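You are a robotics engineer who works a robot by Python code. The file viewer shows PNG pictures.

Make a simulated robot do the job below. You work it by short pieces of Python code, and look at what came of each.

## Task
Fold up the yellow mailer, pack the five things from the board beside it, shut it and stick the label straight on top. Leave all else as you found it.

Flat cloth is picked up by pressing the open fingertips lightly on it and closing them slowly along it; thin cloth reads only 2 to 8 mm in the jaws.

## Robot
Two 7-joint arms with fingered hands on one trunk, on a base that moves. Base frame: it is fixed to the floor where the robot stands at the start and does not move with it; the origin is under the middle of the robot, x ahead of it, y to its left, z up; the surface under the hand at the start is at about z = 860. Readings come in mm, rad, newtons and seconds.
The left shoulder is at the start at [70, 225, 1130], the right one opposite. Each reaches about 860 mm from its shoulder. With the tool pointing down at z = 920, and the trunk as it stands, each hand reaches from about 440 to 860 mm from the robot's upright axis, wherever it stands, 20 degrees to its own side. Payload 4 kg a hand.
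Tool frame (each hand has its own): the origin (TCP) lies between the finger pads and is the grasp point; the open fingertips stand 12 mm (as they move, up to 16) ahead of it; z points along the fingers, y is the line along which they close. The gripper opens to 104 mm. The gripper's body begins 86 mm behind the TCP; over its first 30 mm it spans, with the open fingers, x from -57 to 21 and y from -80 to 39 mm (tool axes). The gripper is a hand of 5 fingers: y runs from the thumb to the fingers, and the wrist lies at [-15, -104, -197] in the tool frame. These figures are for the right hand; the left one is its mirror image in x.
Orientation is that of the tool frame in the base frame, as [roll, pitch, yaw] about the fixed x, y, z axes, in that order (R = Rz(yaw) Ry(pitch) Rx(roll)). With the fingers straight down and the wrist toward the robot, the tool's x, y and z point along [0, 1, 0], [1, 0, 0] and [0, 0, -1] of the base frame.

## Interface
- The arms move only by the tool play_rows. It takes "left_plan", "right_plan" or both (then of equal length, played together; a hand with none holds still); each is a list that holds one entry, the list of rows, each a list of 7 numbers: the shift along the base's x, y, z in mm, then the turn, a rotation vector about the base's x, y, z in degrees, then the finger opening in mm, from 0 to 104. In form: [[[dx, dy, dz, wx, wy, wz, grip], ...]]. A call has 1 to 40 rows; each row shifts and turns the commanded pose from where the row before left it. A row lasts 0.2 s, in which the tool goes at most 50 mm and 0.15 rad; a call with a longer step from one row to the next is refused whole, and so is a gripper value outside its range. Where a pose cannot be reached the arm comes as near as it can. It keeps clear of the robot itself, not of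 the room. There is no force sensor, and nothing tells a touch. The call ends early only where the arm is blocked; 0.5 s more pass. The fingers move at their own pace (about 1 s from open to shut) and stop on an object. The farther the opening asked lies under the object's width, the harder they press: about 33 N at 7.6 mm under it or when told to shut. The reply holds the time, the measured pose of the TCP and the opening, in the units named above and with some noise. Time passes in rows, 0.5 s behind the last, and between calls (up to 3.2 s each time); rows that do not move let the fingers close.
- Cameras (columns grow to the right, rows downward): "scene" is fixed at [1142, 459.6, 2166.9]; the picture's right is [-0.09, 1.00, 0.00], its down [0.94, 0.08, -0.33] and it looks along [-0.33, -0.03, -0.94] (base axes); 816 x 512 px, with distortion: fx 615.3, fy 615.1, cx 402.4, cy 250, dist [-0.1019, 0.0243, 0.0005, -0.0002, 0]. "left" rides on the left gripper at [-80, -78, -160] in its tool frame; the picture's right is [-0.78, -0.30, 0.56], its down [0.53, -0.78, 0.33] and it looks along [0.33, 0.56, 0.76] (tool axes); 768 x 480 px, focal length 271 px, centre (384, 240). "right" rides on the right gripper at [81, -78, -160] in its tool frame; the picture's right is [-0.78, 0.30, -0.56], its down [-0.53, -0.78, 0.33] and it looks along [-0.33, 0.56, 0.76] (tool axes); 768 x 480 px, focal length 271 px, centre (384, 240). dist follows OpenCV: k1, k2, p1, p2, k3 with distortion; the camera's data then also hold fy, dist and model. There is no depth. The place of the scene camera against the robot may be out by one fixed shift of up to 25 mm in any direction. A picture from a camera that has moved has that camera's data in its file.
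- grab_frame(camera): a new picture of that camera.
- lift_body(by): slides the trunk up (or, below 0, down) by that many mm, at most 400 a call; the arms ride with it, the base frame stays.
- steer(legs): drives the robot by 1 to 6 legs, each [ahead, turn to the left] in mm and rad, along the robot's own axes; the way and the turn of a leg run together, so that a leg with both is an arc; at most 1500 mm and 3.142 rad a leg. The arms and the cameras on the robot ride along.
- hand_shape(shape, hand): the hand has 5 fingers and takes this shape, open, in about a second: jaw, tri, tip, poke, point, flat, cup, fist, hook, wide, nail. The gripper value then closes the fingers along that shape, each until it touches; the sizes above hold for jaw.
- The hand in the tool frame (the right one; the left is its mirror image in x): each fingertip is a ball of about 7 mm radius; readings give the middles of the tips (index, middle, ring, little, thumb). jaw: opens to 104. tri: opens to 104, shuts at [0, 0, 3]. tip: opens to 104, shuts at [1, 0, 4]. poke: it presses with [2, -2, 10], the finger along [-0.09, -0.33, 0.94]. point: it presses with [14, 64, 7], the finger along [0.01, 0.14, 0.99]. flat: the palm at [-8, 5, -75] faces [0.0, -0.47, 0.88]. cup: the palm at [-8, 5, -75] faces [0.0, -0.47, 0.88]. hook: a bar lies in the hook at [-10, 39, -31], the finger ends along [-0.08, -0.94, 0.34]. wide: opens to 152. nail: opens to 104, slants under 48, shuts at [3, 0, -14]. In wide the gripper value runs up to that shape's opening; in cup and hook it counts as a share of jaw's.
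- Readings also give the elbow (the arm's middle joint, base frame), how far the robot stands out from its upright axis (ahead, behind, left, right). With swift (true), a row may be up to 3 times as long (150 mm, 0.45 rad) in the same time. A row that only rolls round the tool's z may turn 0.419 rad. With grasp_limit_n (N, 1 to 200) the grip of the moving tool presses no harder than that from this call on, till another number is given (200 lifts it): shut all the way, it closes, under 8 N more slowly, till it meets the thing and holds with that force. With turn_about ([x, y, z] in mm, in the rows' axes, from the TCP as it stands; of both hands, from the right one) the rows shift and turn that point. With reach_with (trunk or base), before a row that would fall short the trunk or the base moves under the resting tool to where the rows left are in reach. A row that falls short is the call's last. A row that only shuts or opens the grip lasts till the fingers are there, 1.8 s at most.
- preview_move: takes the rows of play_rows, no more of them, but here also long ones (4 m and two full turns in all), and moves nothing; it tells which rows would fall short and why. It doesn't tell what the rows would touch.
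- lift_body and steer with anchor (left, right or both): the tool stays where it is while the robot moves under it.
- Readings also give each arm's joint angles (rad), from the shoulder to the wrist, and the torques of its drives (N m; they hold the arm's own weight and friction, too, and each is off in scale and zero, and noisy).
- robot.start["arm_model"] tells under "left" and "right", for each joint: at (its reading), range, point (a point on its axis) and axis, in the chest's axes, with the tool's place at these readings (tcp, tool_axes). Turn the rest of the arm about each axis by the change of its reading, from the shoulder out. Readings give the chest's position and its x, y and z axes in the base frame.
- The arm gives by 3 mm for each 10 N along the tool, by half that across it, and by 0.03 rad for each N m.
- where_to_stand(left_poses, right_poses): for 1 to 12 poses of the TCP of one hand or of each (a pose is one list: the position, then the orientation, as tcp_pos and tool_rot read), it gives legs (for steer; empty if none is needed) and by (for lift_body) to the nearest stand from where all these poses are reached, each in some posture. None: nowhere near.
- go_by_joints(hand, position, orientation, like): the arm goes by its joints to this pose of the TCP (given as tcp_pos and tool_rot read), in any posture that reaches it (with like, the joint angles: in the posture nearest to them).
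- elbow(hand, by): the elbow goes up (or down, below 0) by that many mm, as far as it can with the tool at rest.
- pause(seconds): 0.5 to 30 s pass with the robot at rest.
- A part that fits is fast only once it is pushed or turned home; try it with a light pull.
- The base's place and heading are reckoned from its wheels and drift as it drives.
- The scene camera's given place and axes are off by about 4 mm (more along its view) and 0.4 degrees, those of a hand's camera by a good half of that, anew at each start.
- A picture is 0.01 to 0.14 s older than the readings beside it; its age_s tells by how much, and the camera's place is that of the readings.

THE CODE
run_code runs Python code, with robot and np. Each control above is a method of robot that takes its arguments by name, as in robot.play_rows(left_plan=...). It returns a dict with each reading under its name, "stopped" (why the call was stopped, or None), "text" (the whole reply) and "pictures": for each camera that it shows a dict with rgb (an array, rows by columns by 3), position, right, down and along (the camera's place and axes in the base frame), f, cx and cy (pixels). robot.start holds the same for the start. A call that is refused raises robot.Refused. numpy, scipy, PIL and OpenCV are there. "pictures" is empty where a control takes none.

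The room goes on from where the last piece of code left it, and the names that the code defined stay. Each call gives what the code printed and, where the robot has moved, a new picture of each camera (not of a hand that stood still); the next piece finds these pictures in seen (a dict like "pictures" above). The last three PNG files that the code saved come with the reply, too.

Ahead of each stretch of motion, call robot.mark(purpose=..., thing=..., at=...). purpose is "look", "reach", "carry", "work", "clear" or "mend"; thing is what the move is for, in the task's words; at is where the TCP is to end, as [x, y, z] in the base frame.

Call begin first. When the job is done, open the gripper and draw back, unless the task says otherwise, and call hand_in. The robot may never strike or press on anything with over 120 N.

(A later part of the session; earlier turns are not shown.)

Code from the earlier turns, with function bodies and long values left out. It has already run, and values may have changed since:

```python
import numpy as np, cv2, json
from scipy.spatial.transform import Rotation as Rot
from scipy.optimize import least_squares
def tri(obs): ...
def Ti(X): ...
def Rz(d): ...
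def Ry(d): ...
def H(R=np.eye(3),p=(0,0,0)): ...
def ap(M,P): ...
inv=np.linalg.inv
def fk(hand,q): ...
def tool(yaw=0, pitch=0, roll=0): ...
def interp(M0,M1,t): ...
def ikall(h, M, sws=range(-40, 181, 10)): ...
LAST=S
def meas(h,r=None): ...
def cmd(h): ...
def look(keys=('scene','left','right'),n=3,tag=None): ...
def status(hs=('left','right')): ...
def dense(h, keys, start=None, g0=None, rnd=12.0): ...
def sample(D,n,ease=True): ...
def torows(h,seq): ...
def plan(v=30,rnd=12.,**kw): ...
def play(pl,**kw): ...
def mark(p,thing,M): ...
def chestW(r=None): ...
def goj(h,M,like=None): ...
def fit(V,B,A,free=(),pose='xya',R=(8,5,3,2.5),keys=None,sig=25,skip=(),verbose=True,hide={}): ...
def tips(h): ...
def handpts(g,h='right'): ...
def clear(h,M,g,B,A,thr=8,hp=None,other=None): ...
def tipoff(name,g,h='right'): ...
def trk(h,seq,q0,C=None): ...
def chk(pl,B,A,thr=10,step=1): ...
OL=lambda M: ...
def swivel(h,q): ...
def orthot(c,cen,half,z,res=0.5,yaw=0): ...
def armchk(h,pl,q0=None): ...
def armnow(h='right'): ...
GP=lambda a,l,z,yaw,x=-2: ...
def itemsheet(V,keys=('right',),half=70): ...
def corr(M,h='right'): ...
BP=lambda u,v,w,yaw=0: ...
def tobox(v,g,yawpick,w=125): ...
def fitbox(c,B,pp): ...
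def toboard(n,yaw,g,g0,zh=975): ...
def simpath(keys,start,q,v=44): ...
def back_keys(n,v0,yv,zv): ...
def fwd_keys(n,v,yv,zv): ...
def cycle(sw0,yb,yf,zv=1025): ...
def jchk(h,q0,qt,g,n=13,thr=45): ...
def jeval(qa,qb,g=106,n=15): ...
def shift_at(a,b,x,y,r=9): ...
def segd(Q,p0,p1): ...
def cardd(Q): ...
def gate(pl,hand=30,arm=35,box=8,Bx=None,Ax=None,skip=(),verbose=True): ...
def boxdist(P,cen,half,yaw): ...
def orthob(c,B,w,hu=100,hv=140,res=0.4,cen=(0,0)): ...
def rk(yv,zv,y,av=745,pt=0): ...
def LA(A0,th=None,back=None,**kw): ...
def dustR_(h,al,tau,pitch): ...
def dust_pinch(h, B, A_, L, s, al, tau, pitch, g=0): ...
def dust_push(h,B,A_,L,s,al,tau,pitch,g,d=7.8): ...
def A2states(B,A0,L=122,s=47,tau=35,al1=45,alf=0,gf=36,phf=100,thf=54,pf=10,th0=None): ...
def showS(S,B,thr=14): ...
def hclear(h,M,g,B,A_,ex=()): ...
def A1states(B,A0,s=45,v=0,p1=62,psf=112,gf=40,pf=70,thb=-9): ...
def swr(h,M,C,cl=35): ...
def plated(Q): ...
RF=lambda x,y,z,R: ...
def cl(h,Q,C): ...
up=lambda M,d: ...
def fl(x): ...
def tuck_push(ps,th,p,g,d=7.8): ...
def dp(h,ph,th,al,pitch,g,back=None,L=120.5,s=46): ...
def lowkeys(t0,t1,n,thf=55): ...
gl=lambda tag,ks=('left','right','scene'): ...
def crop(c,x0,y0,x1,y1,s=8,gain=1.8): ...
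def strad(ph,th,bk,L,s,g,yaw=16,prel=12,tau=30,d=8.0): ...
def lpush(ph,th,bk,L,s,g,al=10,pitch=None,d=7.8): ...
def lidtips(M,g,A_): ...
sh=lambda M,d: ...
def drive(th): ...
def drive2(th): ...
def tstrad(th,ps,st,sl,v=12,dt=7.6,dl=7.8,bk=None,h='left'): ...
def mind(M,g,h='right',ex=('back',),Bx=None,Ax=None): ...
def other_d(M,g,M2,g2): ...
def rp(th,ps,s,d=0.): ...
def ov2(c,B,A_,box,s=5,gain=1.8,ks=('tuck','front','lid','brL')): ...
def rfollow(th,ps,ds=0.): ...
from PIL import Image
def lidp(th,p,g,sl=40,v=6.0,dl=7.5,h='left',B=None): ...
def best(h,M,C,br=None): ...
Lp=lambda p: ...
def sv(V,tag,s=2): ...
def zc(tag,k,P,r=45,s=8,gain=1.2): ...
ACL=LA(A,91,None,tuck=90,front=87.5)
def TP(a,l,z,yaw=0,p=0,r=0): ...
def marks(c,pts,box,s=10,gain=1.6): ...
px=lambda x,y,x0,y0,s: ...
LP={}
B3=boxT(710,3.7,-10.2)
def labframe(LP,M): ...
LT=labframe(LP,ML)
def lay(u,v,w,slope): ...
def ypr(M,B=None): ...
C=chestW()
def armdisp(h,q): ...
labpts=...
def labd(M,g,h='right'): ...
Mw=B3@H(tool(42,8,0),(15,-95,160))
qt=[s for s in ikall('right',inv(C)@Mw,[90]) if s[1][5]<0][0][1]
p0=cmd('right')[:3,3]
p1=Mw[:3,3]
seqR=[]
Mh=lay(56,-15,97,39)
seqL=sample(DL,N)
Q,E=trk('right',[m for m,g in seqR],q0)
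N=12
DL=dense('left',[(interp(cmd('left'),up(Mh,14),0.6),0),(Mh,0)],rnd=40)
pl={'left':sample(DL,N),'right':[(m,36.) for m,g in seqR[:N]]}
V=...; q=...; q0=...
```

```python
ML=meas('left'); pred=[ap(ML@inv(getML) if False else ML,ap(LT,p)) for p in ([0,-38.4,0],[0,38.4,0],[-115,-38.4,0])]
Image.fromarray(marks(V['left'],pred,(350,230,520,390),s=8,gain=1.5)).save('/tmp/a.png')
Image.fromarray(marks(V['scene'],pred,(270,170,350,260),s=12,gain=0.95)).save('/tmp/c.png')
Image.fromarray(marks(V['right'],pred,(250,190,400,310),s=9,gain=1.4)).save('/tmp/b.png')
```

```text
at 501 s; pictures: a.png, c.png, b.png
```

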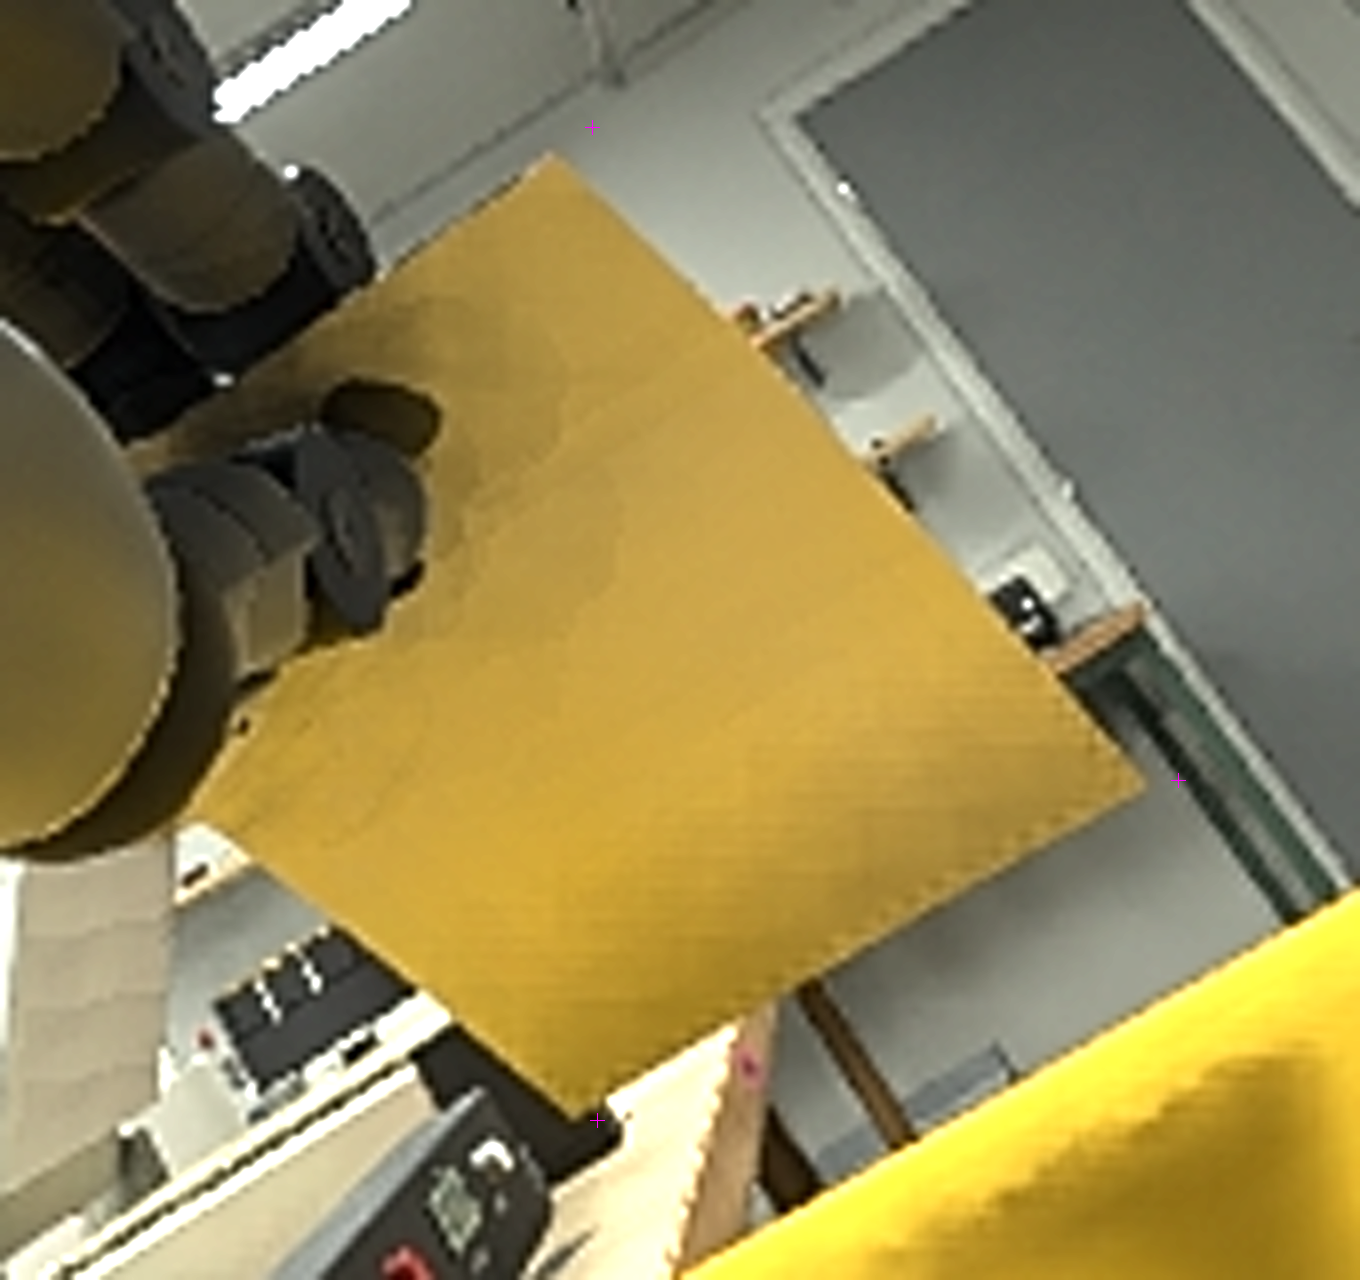

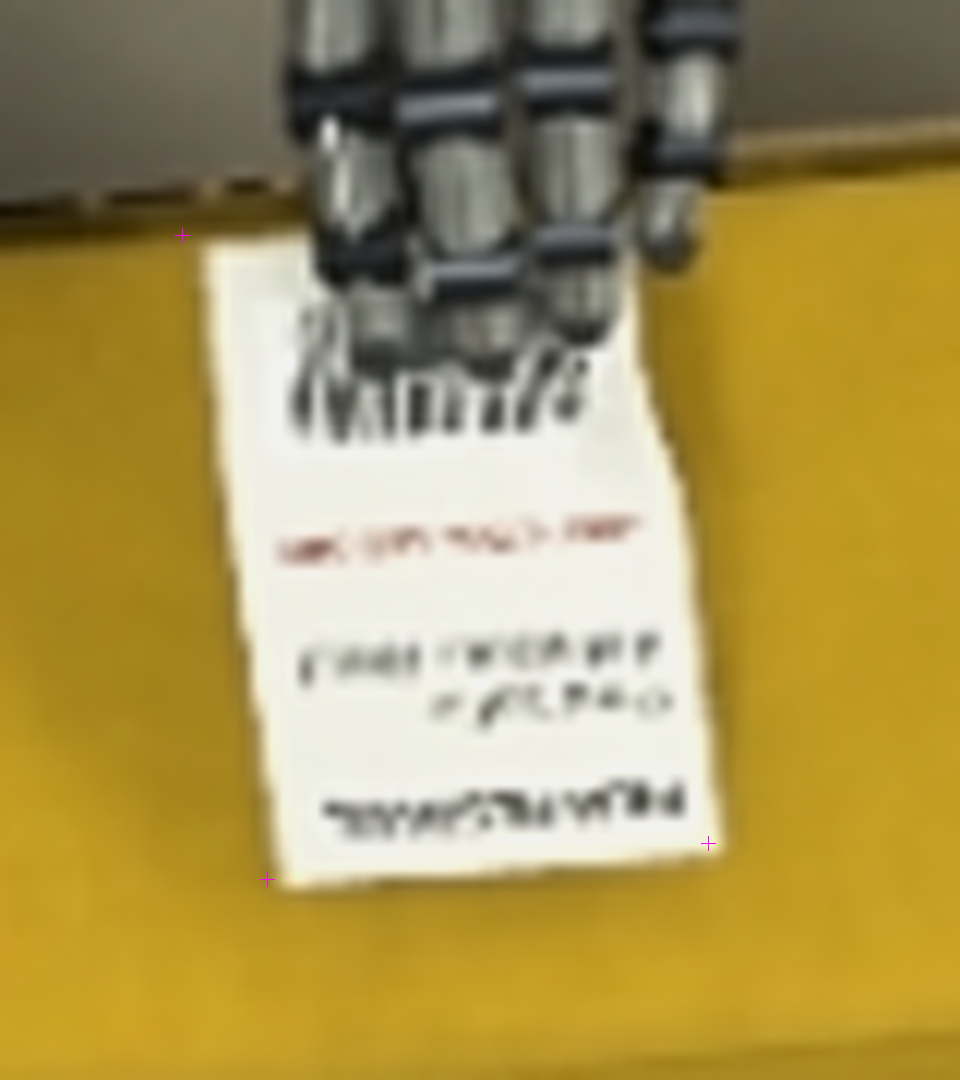

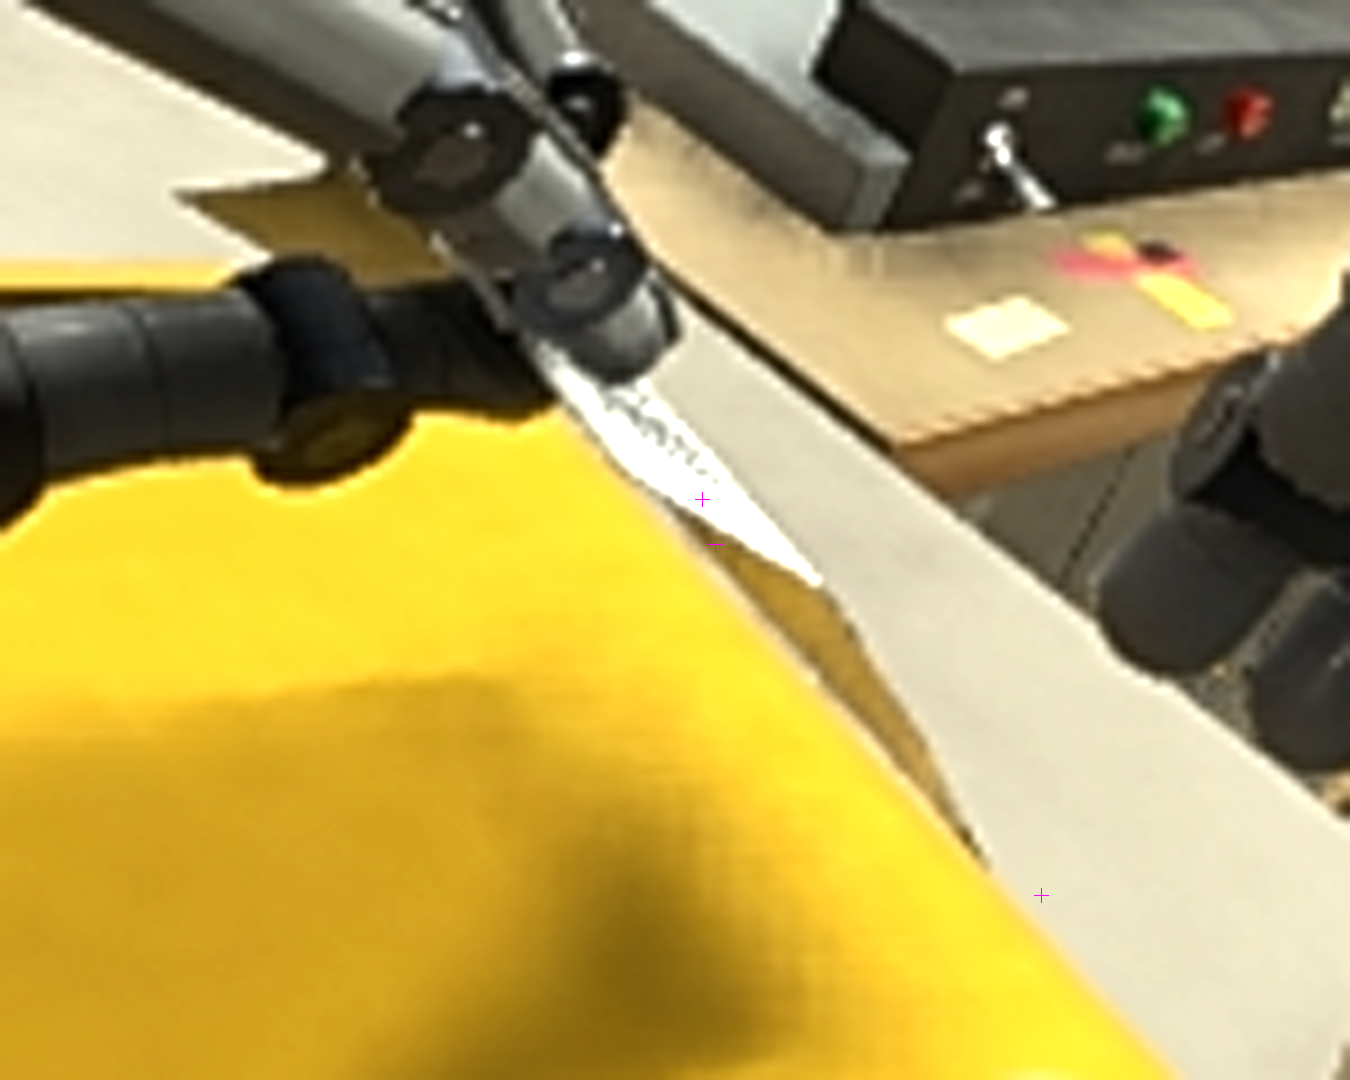

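```python
LP2={}
for nm,(a_,b_) in dict(NR=((556,149),(198,252)),FR=((1147,787),(284,892)),FL=((578,1120),(730,856))).items():
    X,e=tri([(V['left'],px(*a_,350,230,8)),(V['scene'],px(*b_,270,170,12))]); LP2[nm]=X
    print(nm,ap(inv(B3),X).round(1),'tool',ap(inv(ML),X).round(1),e)
X,e=tri([(V['left'],px(1147,787,350,230,8)),(V['scene'],px(284,892,270,170,12)),(V['right'],px(1003,890,250,190,9))]); print(ap(inv(B3),X).round(1),e)
X,e=tri([(V['left'],px(556,149,350,230,8)),(V['scene'],px(198,252,270,170,12)),(V['right'],px(435,228,250,190,9))]); print(ap(inv(B3),X).round(1),e)
Ln=inv(B3)@ML@labframe(LP2,ML); print(Ln[:3,3].round(1),Rot.from_matrix(Ln[:3,:3]).as_euler('ZYX',degrees=True).round(1))
Bs,_=fit(V,B3,ACL,keys=['scene']); Bh,_=fit(V,B3,ACL,keys=['left','right'])
```

```text
NR [-29.9 -51.1 169.6] tool [-35.4  12.3  -6.6] [array([ 0.7, -0.6]), array([ 0.3, -0. ])]
FR [ 58.9 -50.7  97. ] tool [-34.2 -33.9  98.4] [array([ 0.2, -0.2]), array([ 0.1, -0. ])]
FL [58.8 26.4 97.4] tool [ 42.5 -41.6  94.2] [array([-0.2,  0.1]), array([-0.1,  0.1])]
[ 56.3 -50.5  95.1] [array([1.3, 2.4]), array([ 0.4, -0.9]), array([ 2.2, -0.7])]
[-39.6 -44.3 172.6] [array([-14.5,  -0.1]), array([ 3.3, -5.3]), array([18.9, 18.8])]
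[ 58.8 -12.1  97.2] [ 0.2 39.3  0.3]
box [712.3   4.8 861.2] rpy [  0.    0.  -10.1] {} n [('scene', 367)] med 0.71
box [706.    6.4 861.2] rpy [ 0.   0.  -9.8] {} n [('left', 115), ('right', 196)] med 1.06
at 501 s; pictures: none, as the robot has not moved
```

```python
M0=cmd('left'); p0=ap(inv(B3),M0[:3,3]); R0=(inv(B3)@M0)[:3,:3]; print(p0)
Ma=B3@H(R0,p0+[0,0,-21]); Mb=B3@H(Ry(2)@R0,(-29,p0[1],126)); Ml=B3@H(Ry(3.5)@R0,(-32,p0[1],113))
pl=plan(v=6,rnd=6,left=[(Ma,0),(Mb,0),(Ml,0)]); print(len(pl['left']))
Q=armchk('left',pl); print(armdisp('left',Q[-1]),clear('left',Ml,0,B3,ACL,thr=35))
if gate(pl,Bx=B3,Ax=ACL):
    mark('carry','label',Ml); r=play(pl); status(('left',)); print(LAST['left_fingertips'])
    V=look(tag='lab6')
    Image.fromarray(crop(V['left'],350,210,560,390,s=6,gain=1.5)).save('/tmp/a.png')
    Image.fromarray(crop(V['right'],230,200,410,340,s=7,gain=1.3)).save('/tmp/b.png')
    Image.fromarray(orthob(V['scene'],Bs,74,res=0.25)).save('/tmp/c.png')
```

```text
[-23.51078594 -13.97798727 160.05041425]
11
sw/card 60/134 60/135 60/136 60/137 60/138 60/139 60/139 60/140 60/140 60/141 60/141 err 0.0 q [ 0.55  0.1  -1.45  0.82 -1.68 -1.15  2.46]
16 front:thP14 lid:thP16 tuck:thP17 disp:wrist27
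left arm-card 134 hand-card 208 disp 27 box (14, 'front:thP') ikerr 0.0 sw 60 q [ 0.55  0.1  -1.45  0.82 -1.68 -1.15  2.46]
t 503.6 stopped None
left T [675.4  -5.6 974.3] err [-0.2 -1.4  0.1] rot err [ 0.2 -0.1 -0. ] grip 0.1 q [ 0.55  0.1  -1.45  0.83 -1.69 -1.15  2.45] elbow [ 325.  263. 1141.]
[[-5.6, 5.2, 4.2], [9.1, 5.3, 2.5], [27.3, -2.6, -2.1], [42.2, 0.6, -13.1], [1.1, -4.0, 1.9]]
at 504 s; pictures: scene, left, a.png, b.png, c.png
```

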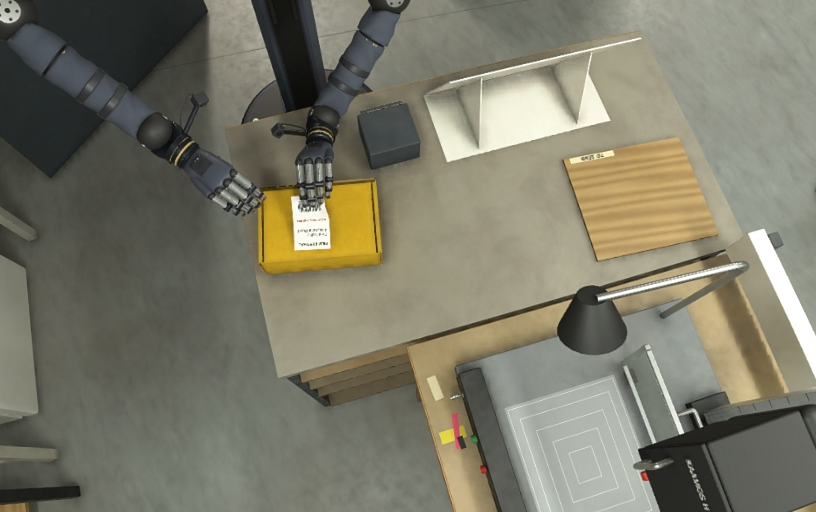

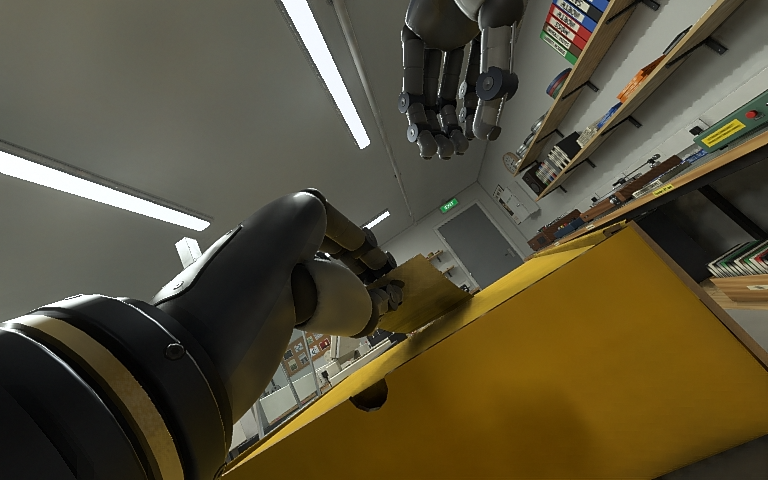

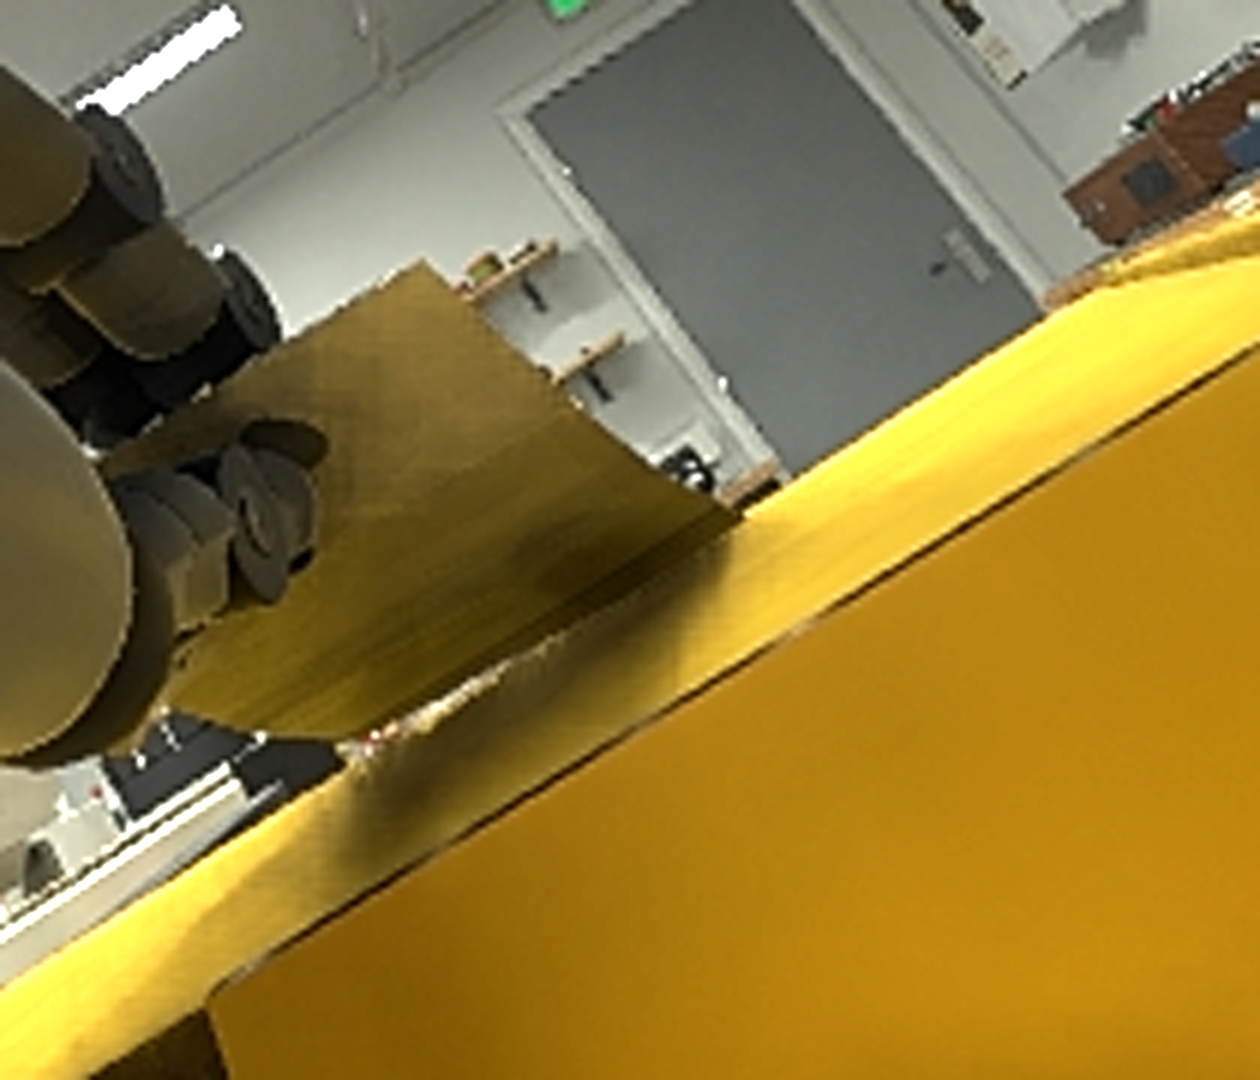

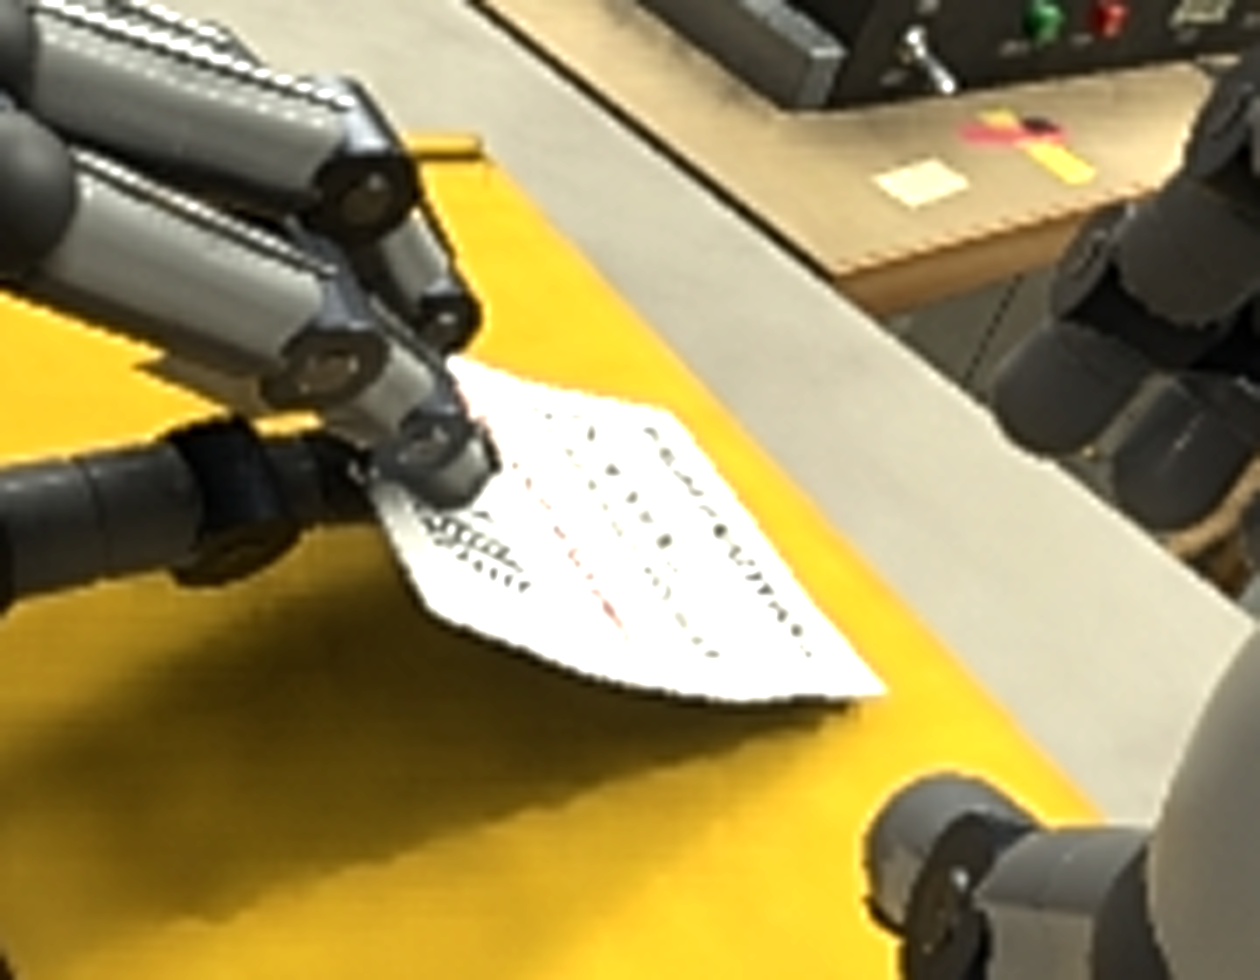

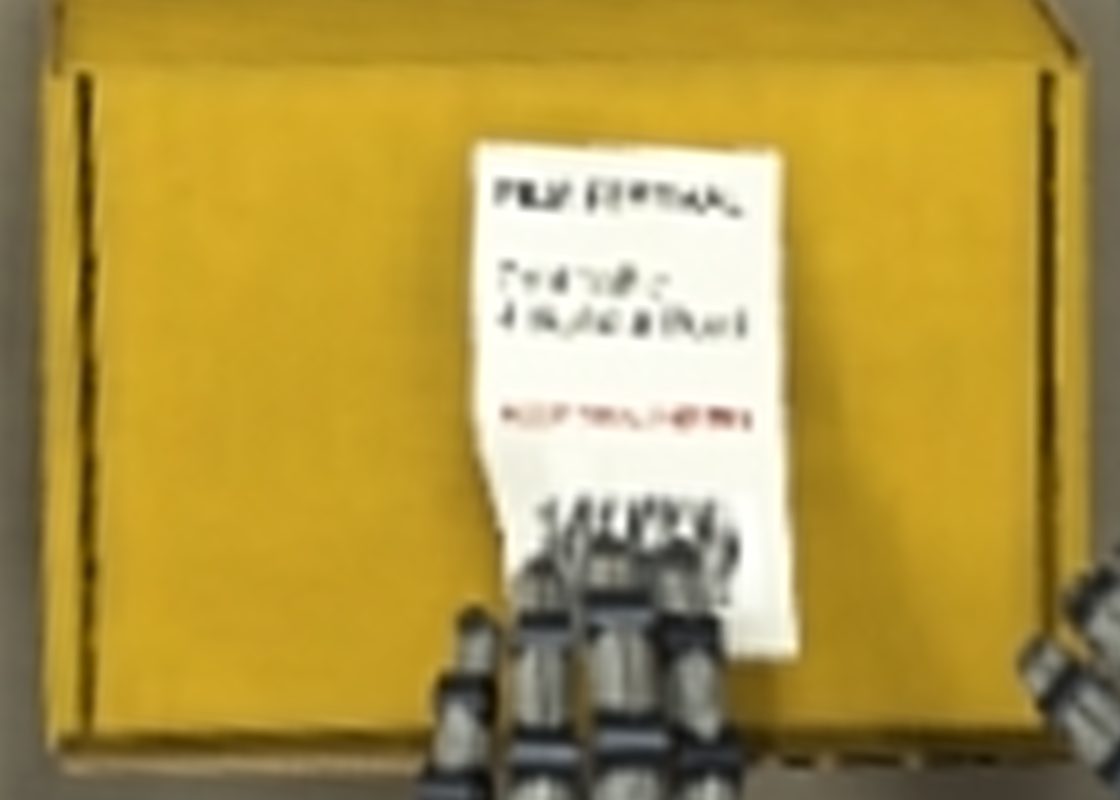

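```python
Mw=B3@H(tool(42,6,0),(34,-70,150)); C=chestW()
qt=[s for s in ikall('right',inv(C)@Mw,[100]) if s[1][5]<0][0][1]; print(qt.round(2))
q0=np.array(LAST['right_joint angles']); ok=True
for t in np.linspace(0,1,9):
    q=q0*(1-t)+qt*t; M=C@fk('right',q)[0]
    print('  ',round(t,2),ap(inv(B3),M[:3,3]).round(),ypr(M),clear('right',M,36,B3,ACL,thr=60,other=('left',meas('left'),0)))
Mp=B3@H(tool(42,2,0),(38,-12,83))
for n in ('ix','mi','ri','th'): print(n,ap(inv(B3)@Mp,tipoff(n,16,'right')).round(1))
Q,E=trk('right',[interp(Mw,Mp,t) for t in np.linspace(0,1,6)],qt); print(Q[-1].round(2),E.max(),clear('right',Mp,16,B3,ACL,thr=60,other=('left',meas('left'),0)))
```

```text
[ 1.29  0.46 -1.82  1.22  1.08 -0.42  0.5 ]
   0.0 [ -32. -115.  174.] [38.6 33.3 15.9] 
   0.12 [ -29. -100.  168.] [42.  30.  14.7] OTHER:ixT48
   0.25 [-26. -89. 163.] [44.7 26.4 13.3] OTHER:ixT37
   0.38 [-20. -80. 158.] [46.5 22.7 11.6] OTHER:ixT29
   0.5 [-12. -74. 153.] [47.5 19.   9.8] OTHER:ixT27
   0.62 [ -3. -70. 150.] [47.4 15.3  7.7] lid:thT60 OTHER:ixT28
   0.75 [  8. -69. 148.] [46.5 11.9  5.3] lid:thT59 OTHER:ixT33
   0.88 [ 21. -68. 148.] [44.7  8.7  2.8] OTHER:ixT43
   1.0 [ 34. -70. 150.] [42.  6.  0.] OTHER:thT52
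ix [45.2  2.6 79.5]
mi [ 56.6 -10.   79.4]
ri [ 68.1 -21.5  83.4]
th [ 26.2 -22.6  79.4]
[ 1.17  0.17 -1.82  0.81  1.3  -0.4   0.26] 0.0013201449477738682 back:riT10 lid:miT-2 OTHER:thP3
at 504 s; pictures: none, as the robot has not moved
```

```python
Mt=up(Mp,9)
mark('reach','label',Mt)
r=goj('right',Mw,like=qt); status(('right',))
if not r['stopped']:
    pl=plan(v=14,rnd=20,right=[(B3@H(tool(42,3,0),(39,-20,116)),20),(Mt,16)]); chk(pl,B3,ACL,thr=12)
    r=play(pl,grasp_limit_n=20); status(('right',)); print(ap(inv(B3),tips('right')).round(1),LAST['right_joint torques'])
    V=look(tag='lab7')
    Image.fromarray(crop(V['left'],350,180,590,390,s=6,gain=1.5)).save('/tmp/a.png')
    Image.fromarray(crop(V['right'],200,190,480,420,s=5,gain=1.2)).save('/tmp/b.png')
```

```text
t 505.4 stopped None
right T [ 732.8  -71.7 1011.2] err [1.8 0.1 0. ] rot err [ 0.1 -0.1 -0.1] grip 37.7 q [ 1.25  0.47 -1.75  1.21  1.06 -0.45  0.46] elbow [ 419. -333. 1321.]
0  | r [ 34. -66. 147.] 
1  | r [ 35. -58. 142.] 
2  | r [ 36. -49. 135.] 
3  | r [ 37. -40. 129.] 
4  | r [ 38. -31. 121.] 
5  | r [ 38. -24. 113.] 
6  | r [ 38. -18. 104.] 
7  | r [ 38. -14.  96.] lid:thT11 OTHER:thP9
8  | r [ 38. -12.  92.] lid:miT7 OTHER:thP7
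t 508.3 stopped None
right T [745.9 -14.6 952.4] err [ 0.7  0.7 -0.8] rot err [ 0.1 -0.3 -0.1] grip 15.8 q [ 1.16  0.2  -1.74  0.85  1.22 -0.44  0.28] elbow [ 428. -247. 1287.]
[[ 45.5   3.1  88.4]
 [ 57.2  -9.   88.5]
 [ 68.1 -20.9  92.5]
 [ 80.2 -31.4 104. ]
 [ 27.3 -22.   87.5]] [19.24, -0.02, 6.69, -0.08, -0.3, 0.91, 0.02]
at 508 s; pictures: scene, right, a.png, b.png
```

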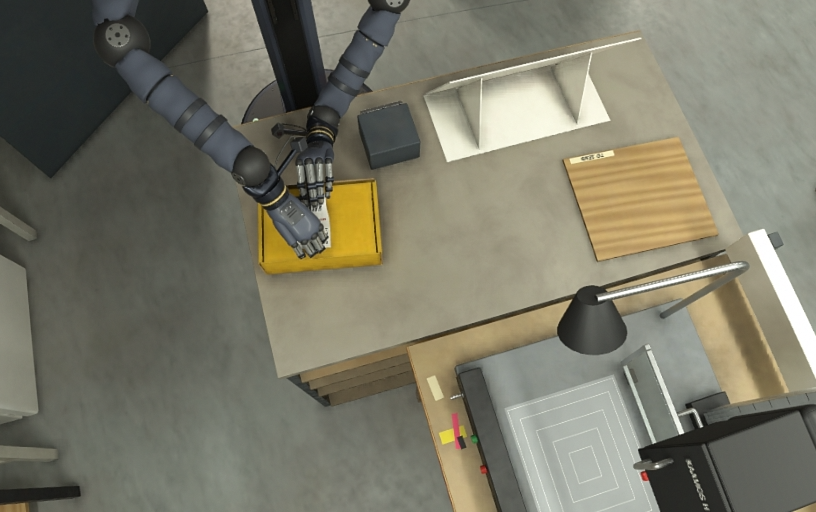

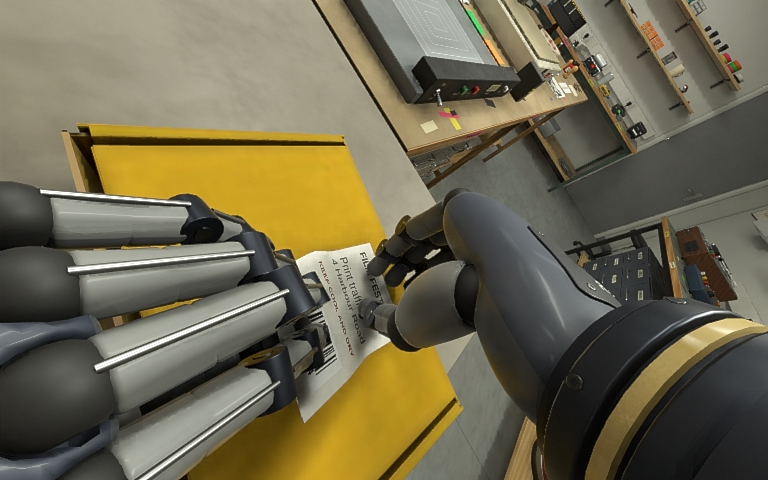

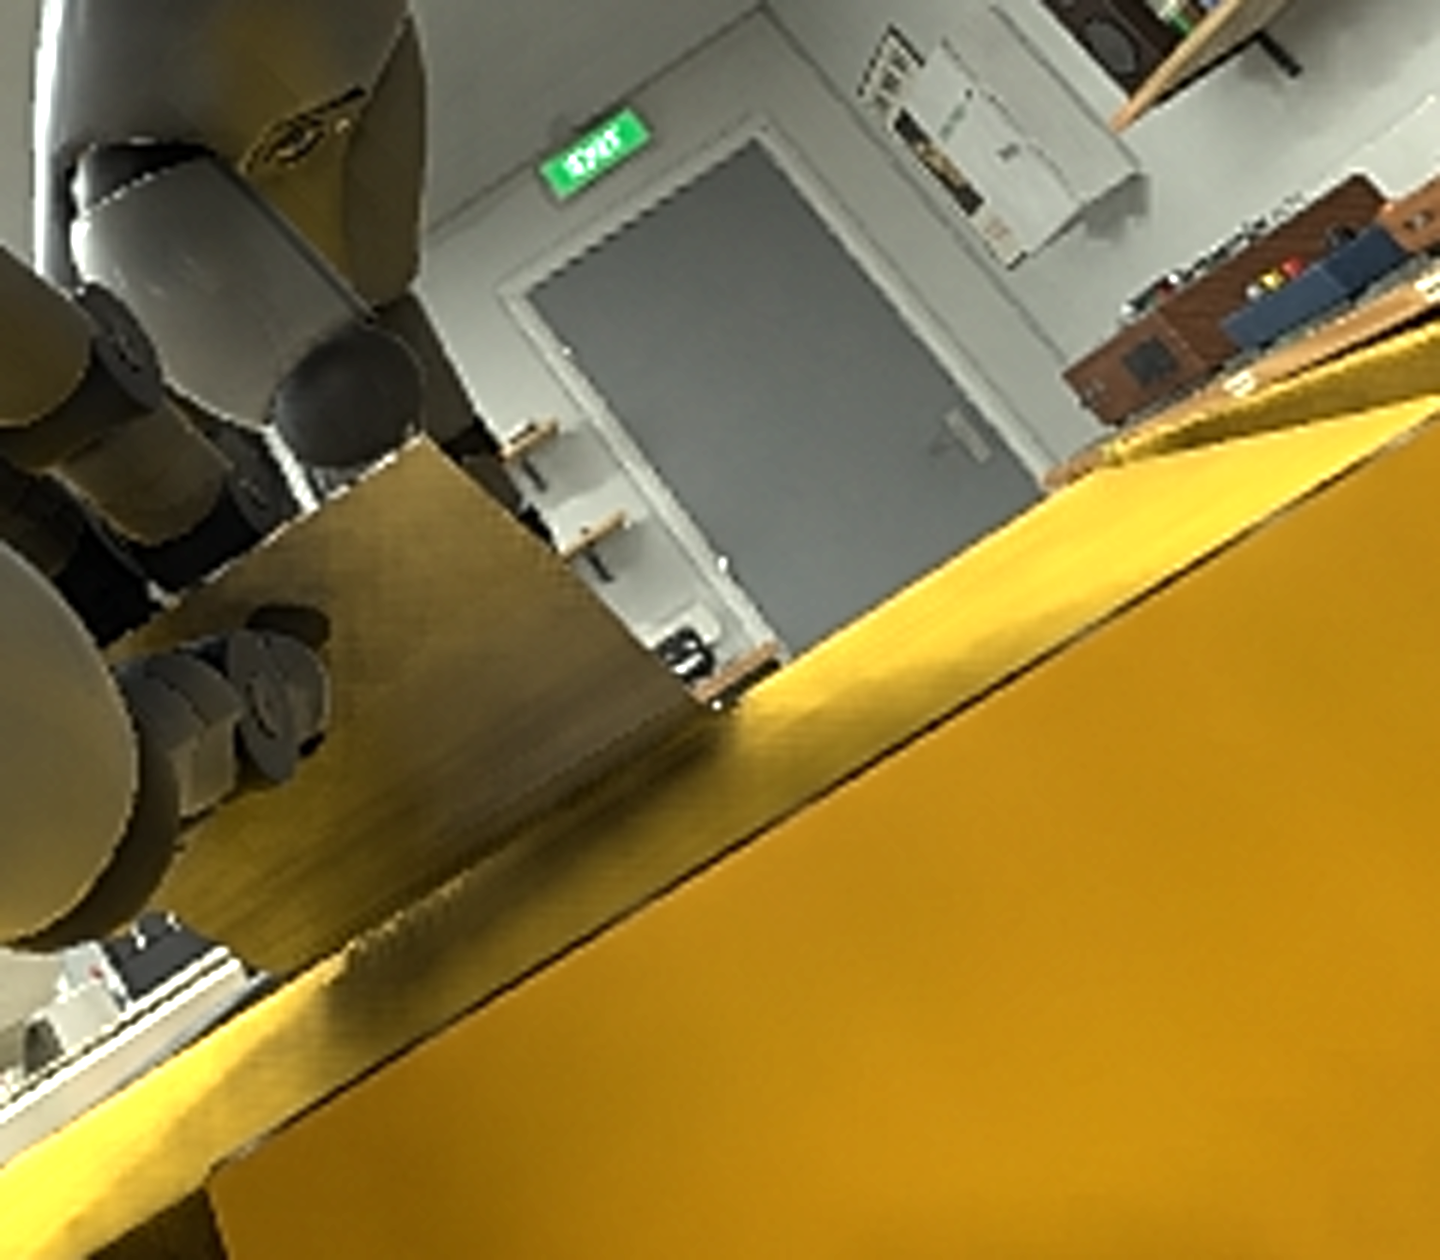

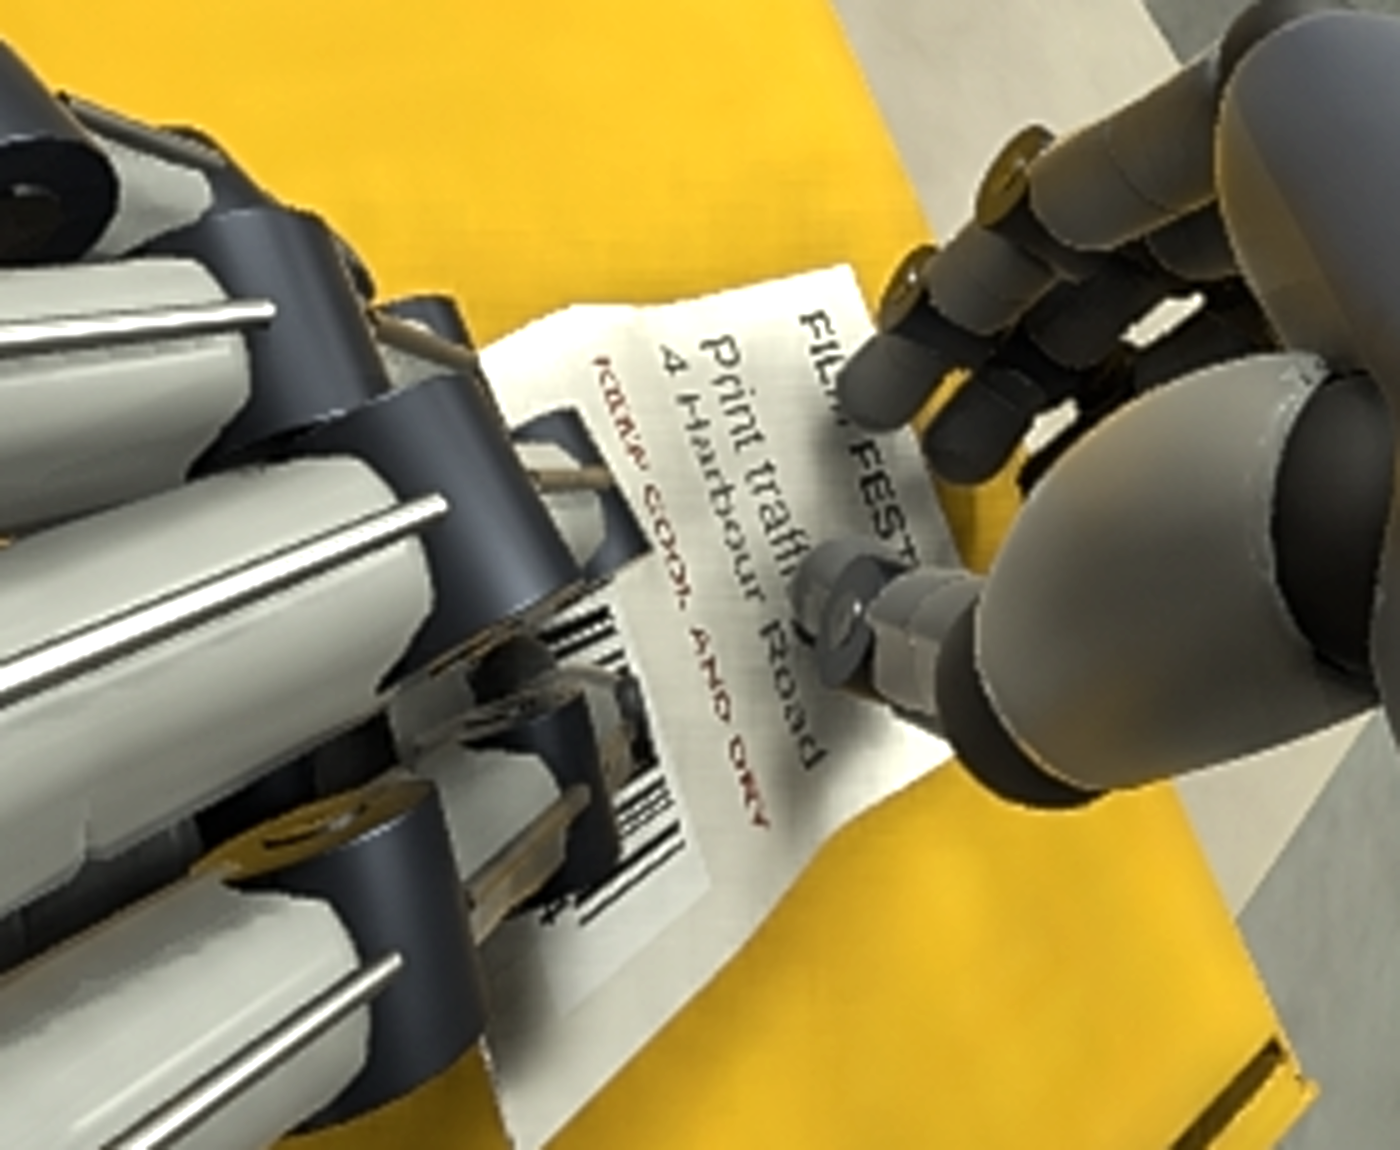

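```python
im=orthob(V['right'],B3,74.5,hu=100,hv=140,res=0.2).copy()
for u in range(-80,101,20): cv2.line(im,(0,int((100-u)/0.2)),(1400,int((100-u)/0.2)),(0,90,255),1)
for v in range(-120,121,20): cv2.line(im,(int((140-v)/0.2),0),(int((140-v)/0.2),1000),(0,90,255),1)
Image.fromarray(im).save('/tmp/a.png')
Image.fromarray(orthob(V['scene'],Bs,74,res=0.25)).save('/tmp/c.png')
```

```text
at 508 s; pictures: a.png, c.png
```

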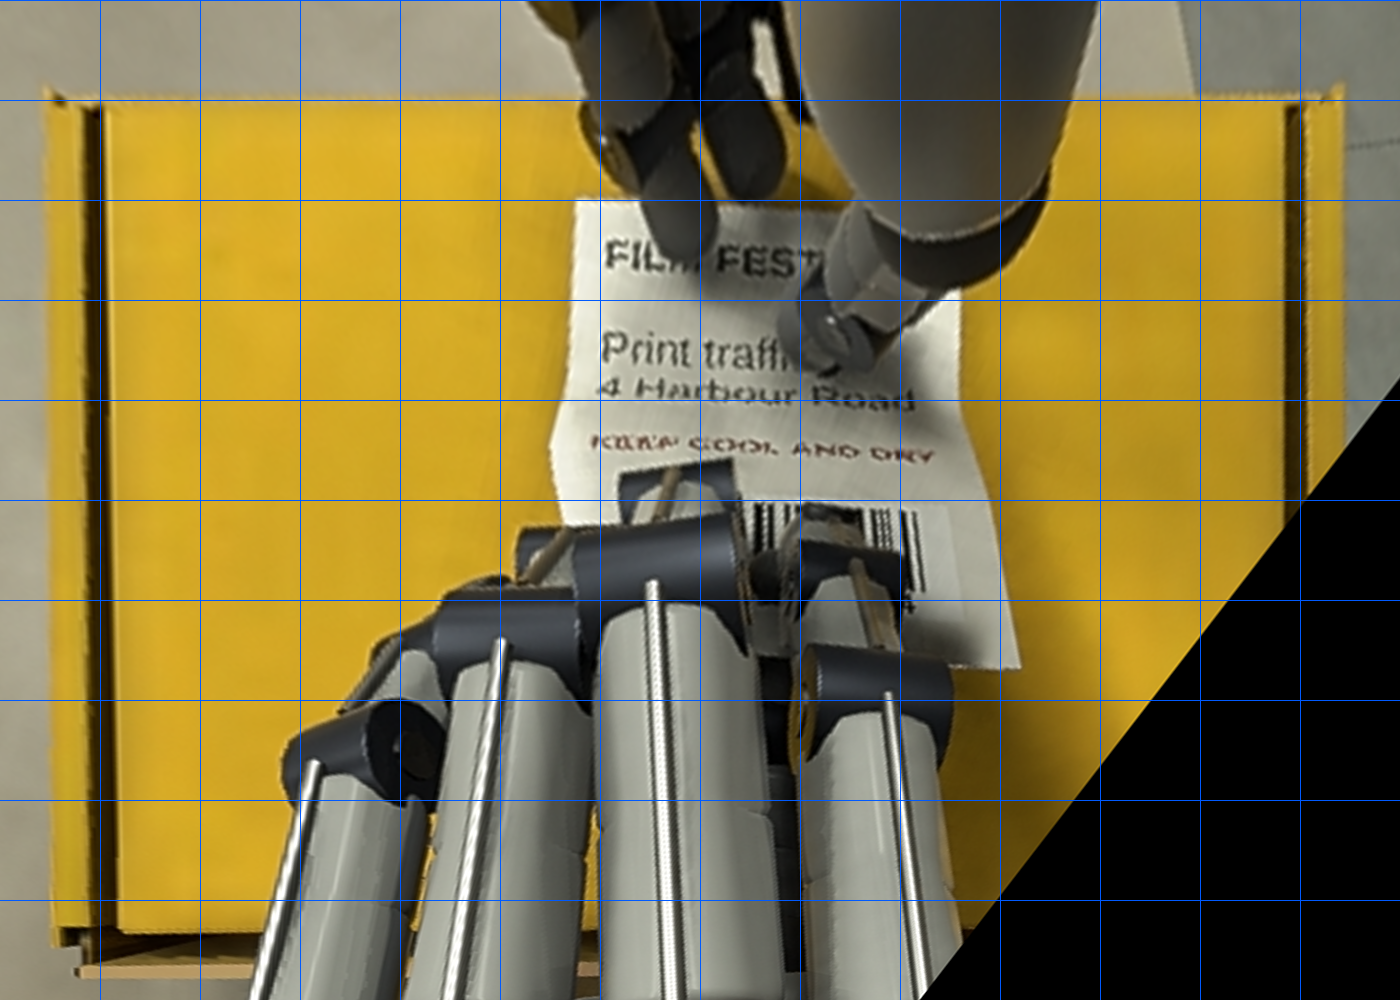

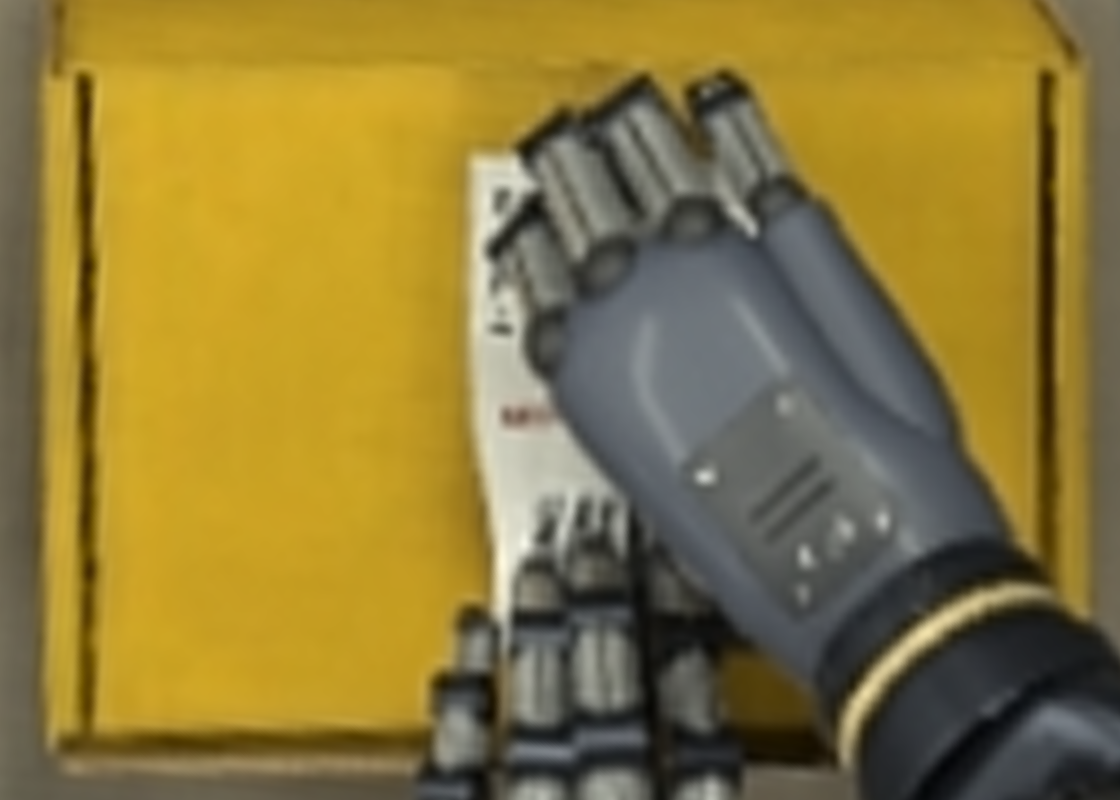

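```python
Ml2=B3@H(p=(27,-15,-3))@H(Rz(2.0))@H(p=(-27,15,0))@inv(B3)@cmd('left')
Mp=B3@H(tool(42,2,0),(36.5,-12,83))
L0=cmd('left'); R0_=cmd('right')
pl={'left':[(interp(L0,Ml2,t),0.) for t in (0.4,0.8,1,1,1,1,1)],'right':[(interp(R0_,Mp,t),16.) for t in (0.03,0.12,0.35,0.6,0.8,0.93,1)]}
print(clear('left',Ml2,0,B3,ACL,thr=35,other=('right',Mp,16)))
mark('work','label',Mp); r=play(pl); status(); print(ap(inv(B3),tips('right')).round(1),LAST['right_joint torques'])
def grid(c,B=None,w=74.5):
    im=orthob(c,B3 if B is None else B,w,hu=100,hv=140,res=0.2).copy()
    for u in range(-80,101,20): cv2.line(im,(0,int((100-u)/0.2)),(1400,int((100-u)/0.2)),(0,90,255),1)
    for v in range(-120,121,20): cv2.line(im,(int((140-v)/0.2),0),(int((140-v)/0.2),1000),(0,90,255),1)
    return im
V=look(tag='lab8'); Image.fromarray(grid(V['right'])).save('/tmp/a.png')
Image.fromarray(crop(V['left'],350,180,590,390,s=5,gain=1.5)).save('/tmp/b.png')
```

```text
front:thP11 lid:thP13 tuck:thP14 OTHER:ixT2
t 510.2 stopped None
left T [677.   -5.4 971.9] err [0.9 1.4 0.7] rot err [ 0.2 -0.2 -0.1] grip 0.1 q [ 0.54  0.06 -1.44  0.78 -1.68 -1.17  2.44] elbow [ 324.  250. 1138.]
right T [743.8 -13.7 946.9] err [-0.3  0.8  2.7] rot err [ 0.1 -0.3 -0.1] grip 16.2 q [ 1.14  0.19 -1.74  0.83  1.22 -0.44  0.26] elbow [ 431. -244. 1279.]
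[[ 43.2   3.6  82.9]
 [ 55.   -8.5  83. ]
 [ 65.8 -20.4  87. ]
 [ 78.  -30.9  98.5]
 [ 25.1 -21.5  82. ]] [16.05, -0.23, 5.28, -0.77, -0.29, 0.49, -0.06]
at 510 s; pictures: scene, right, a.png, b.png
```

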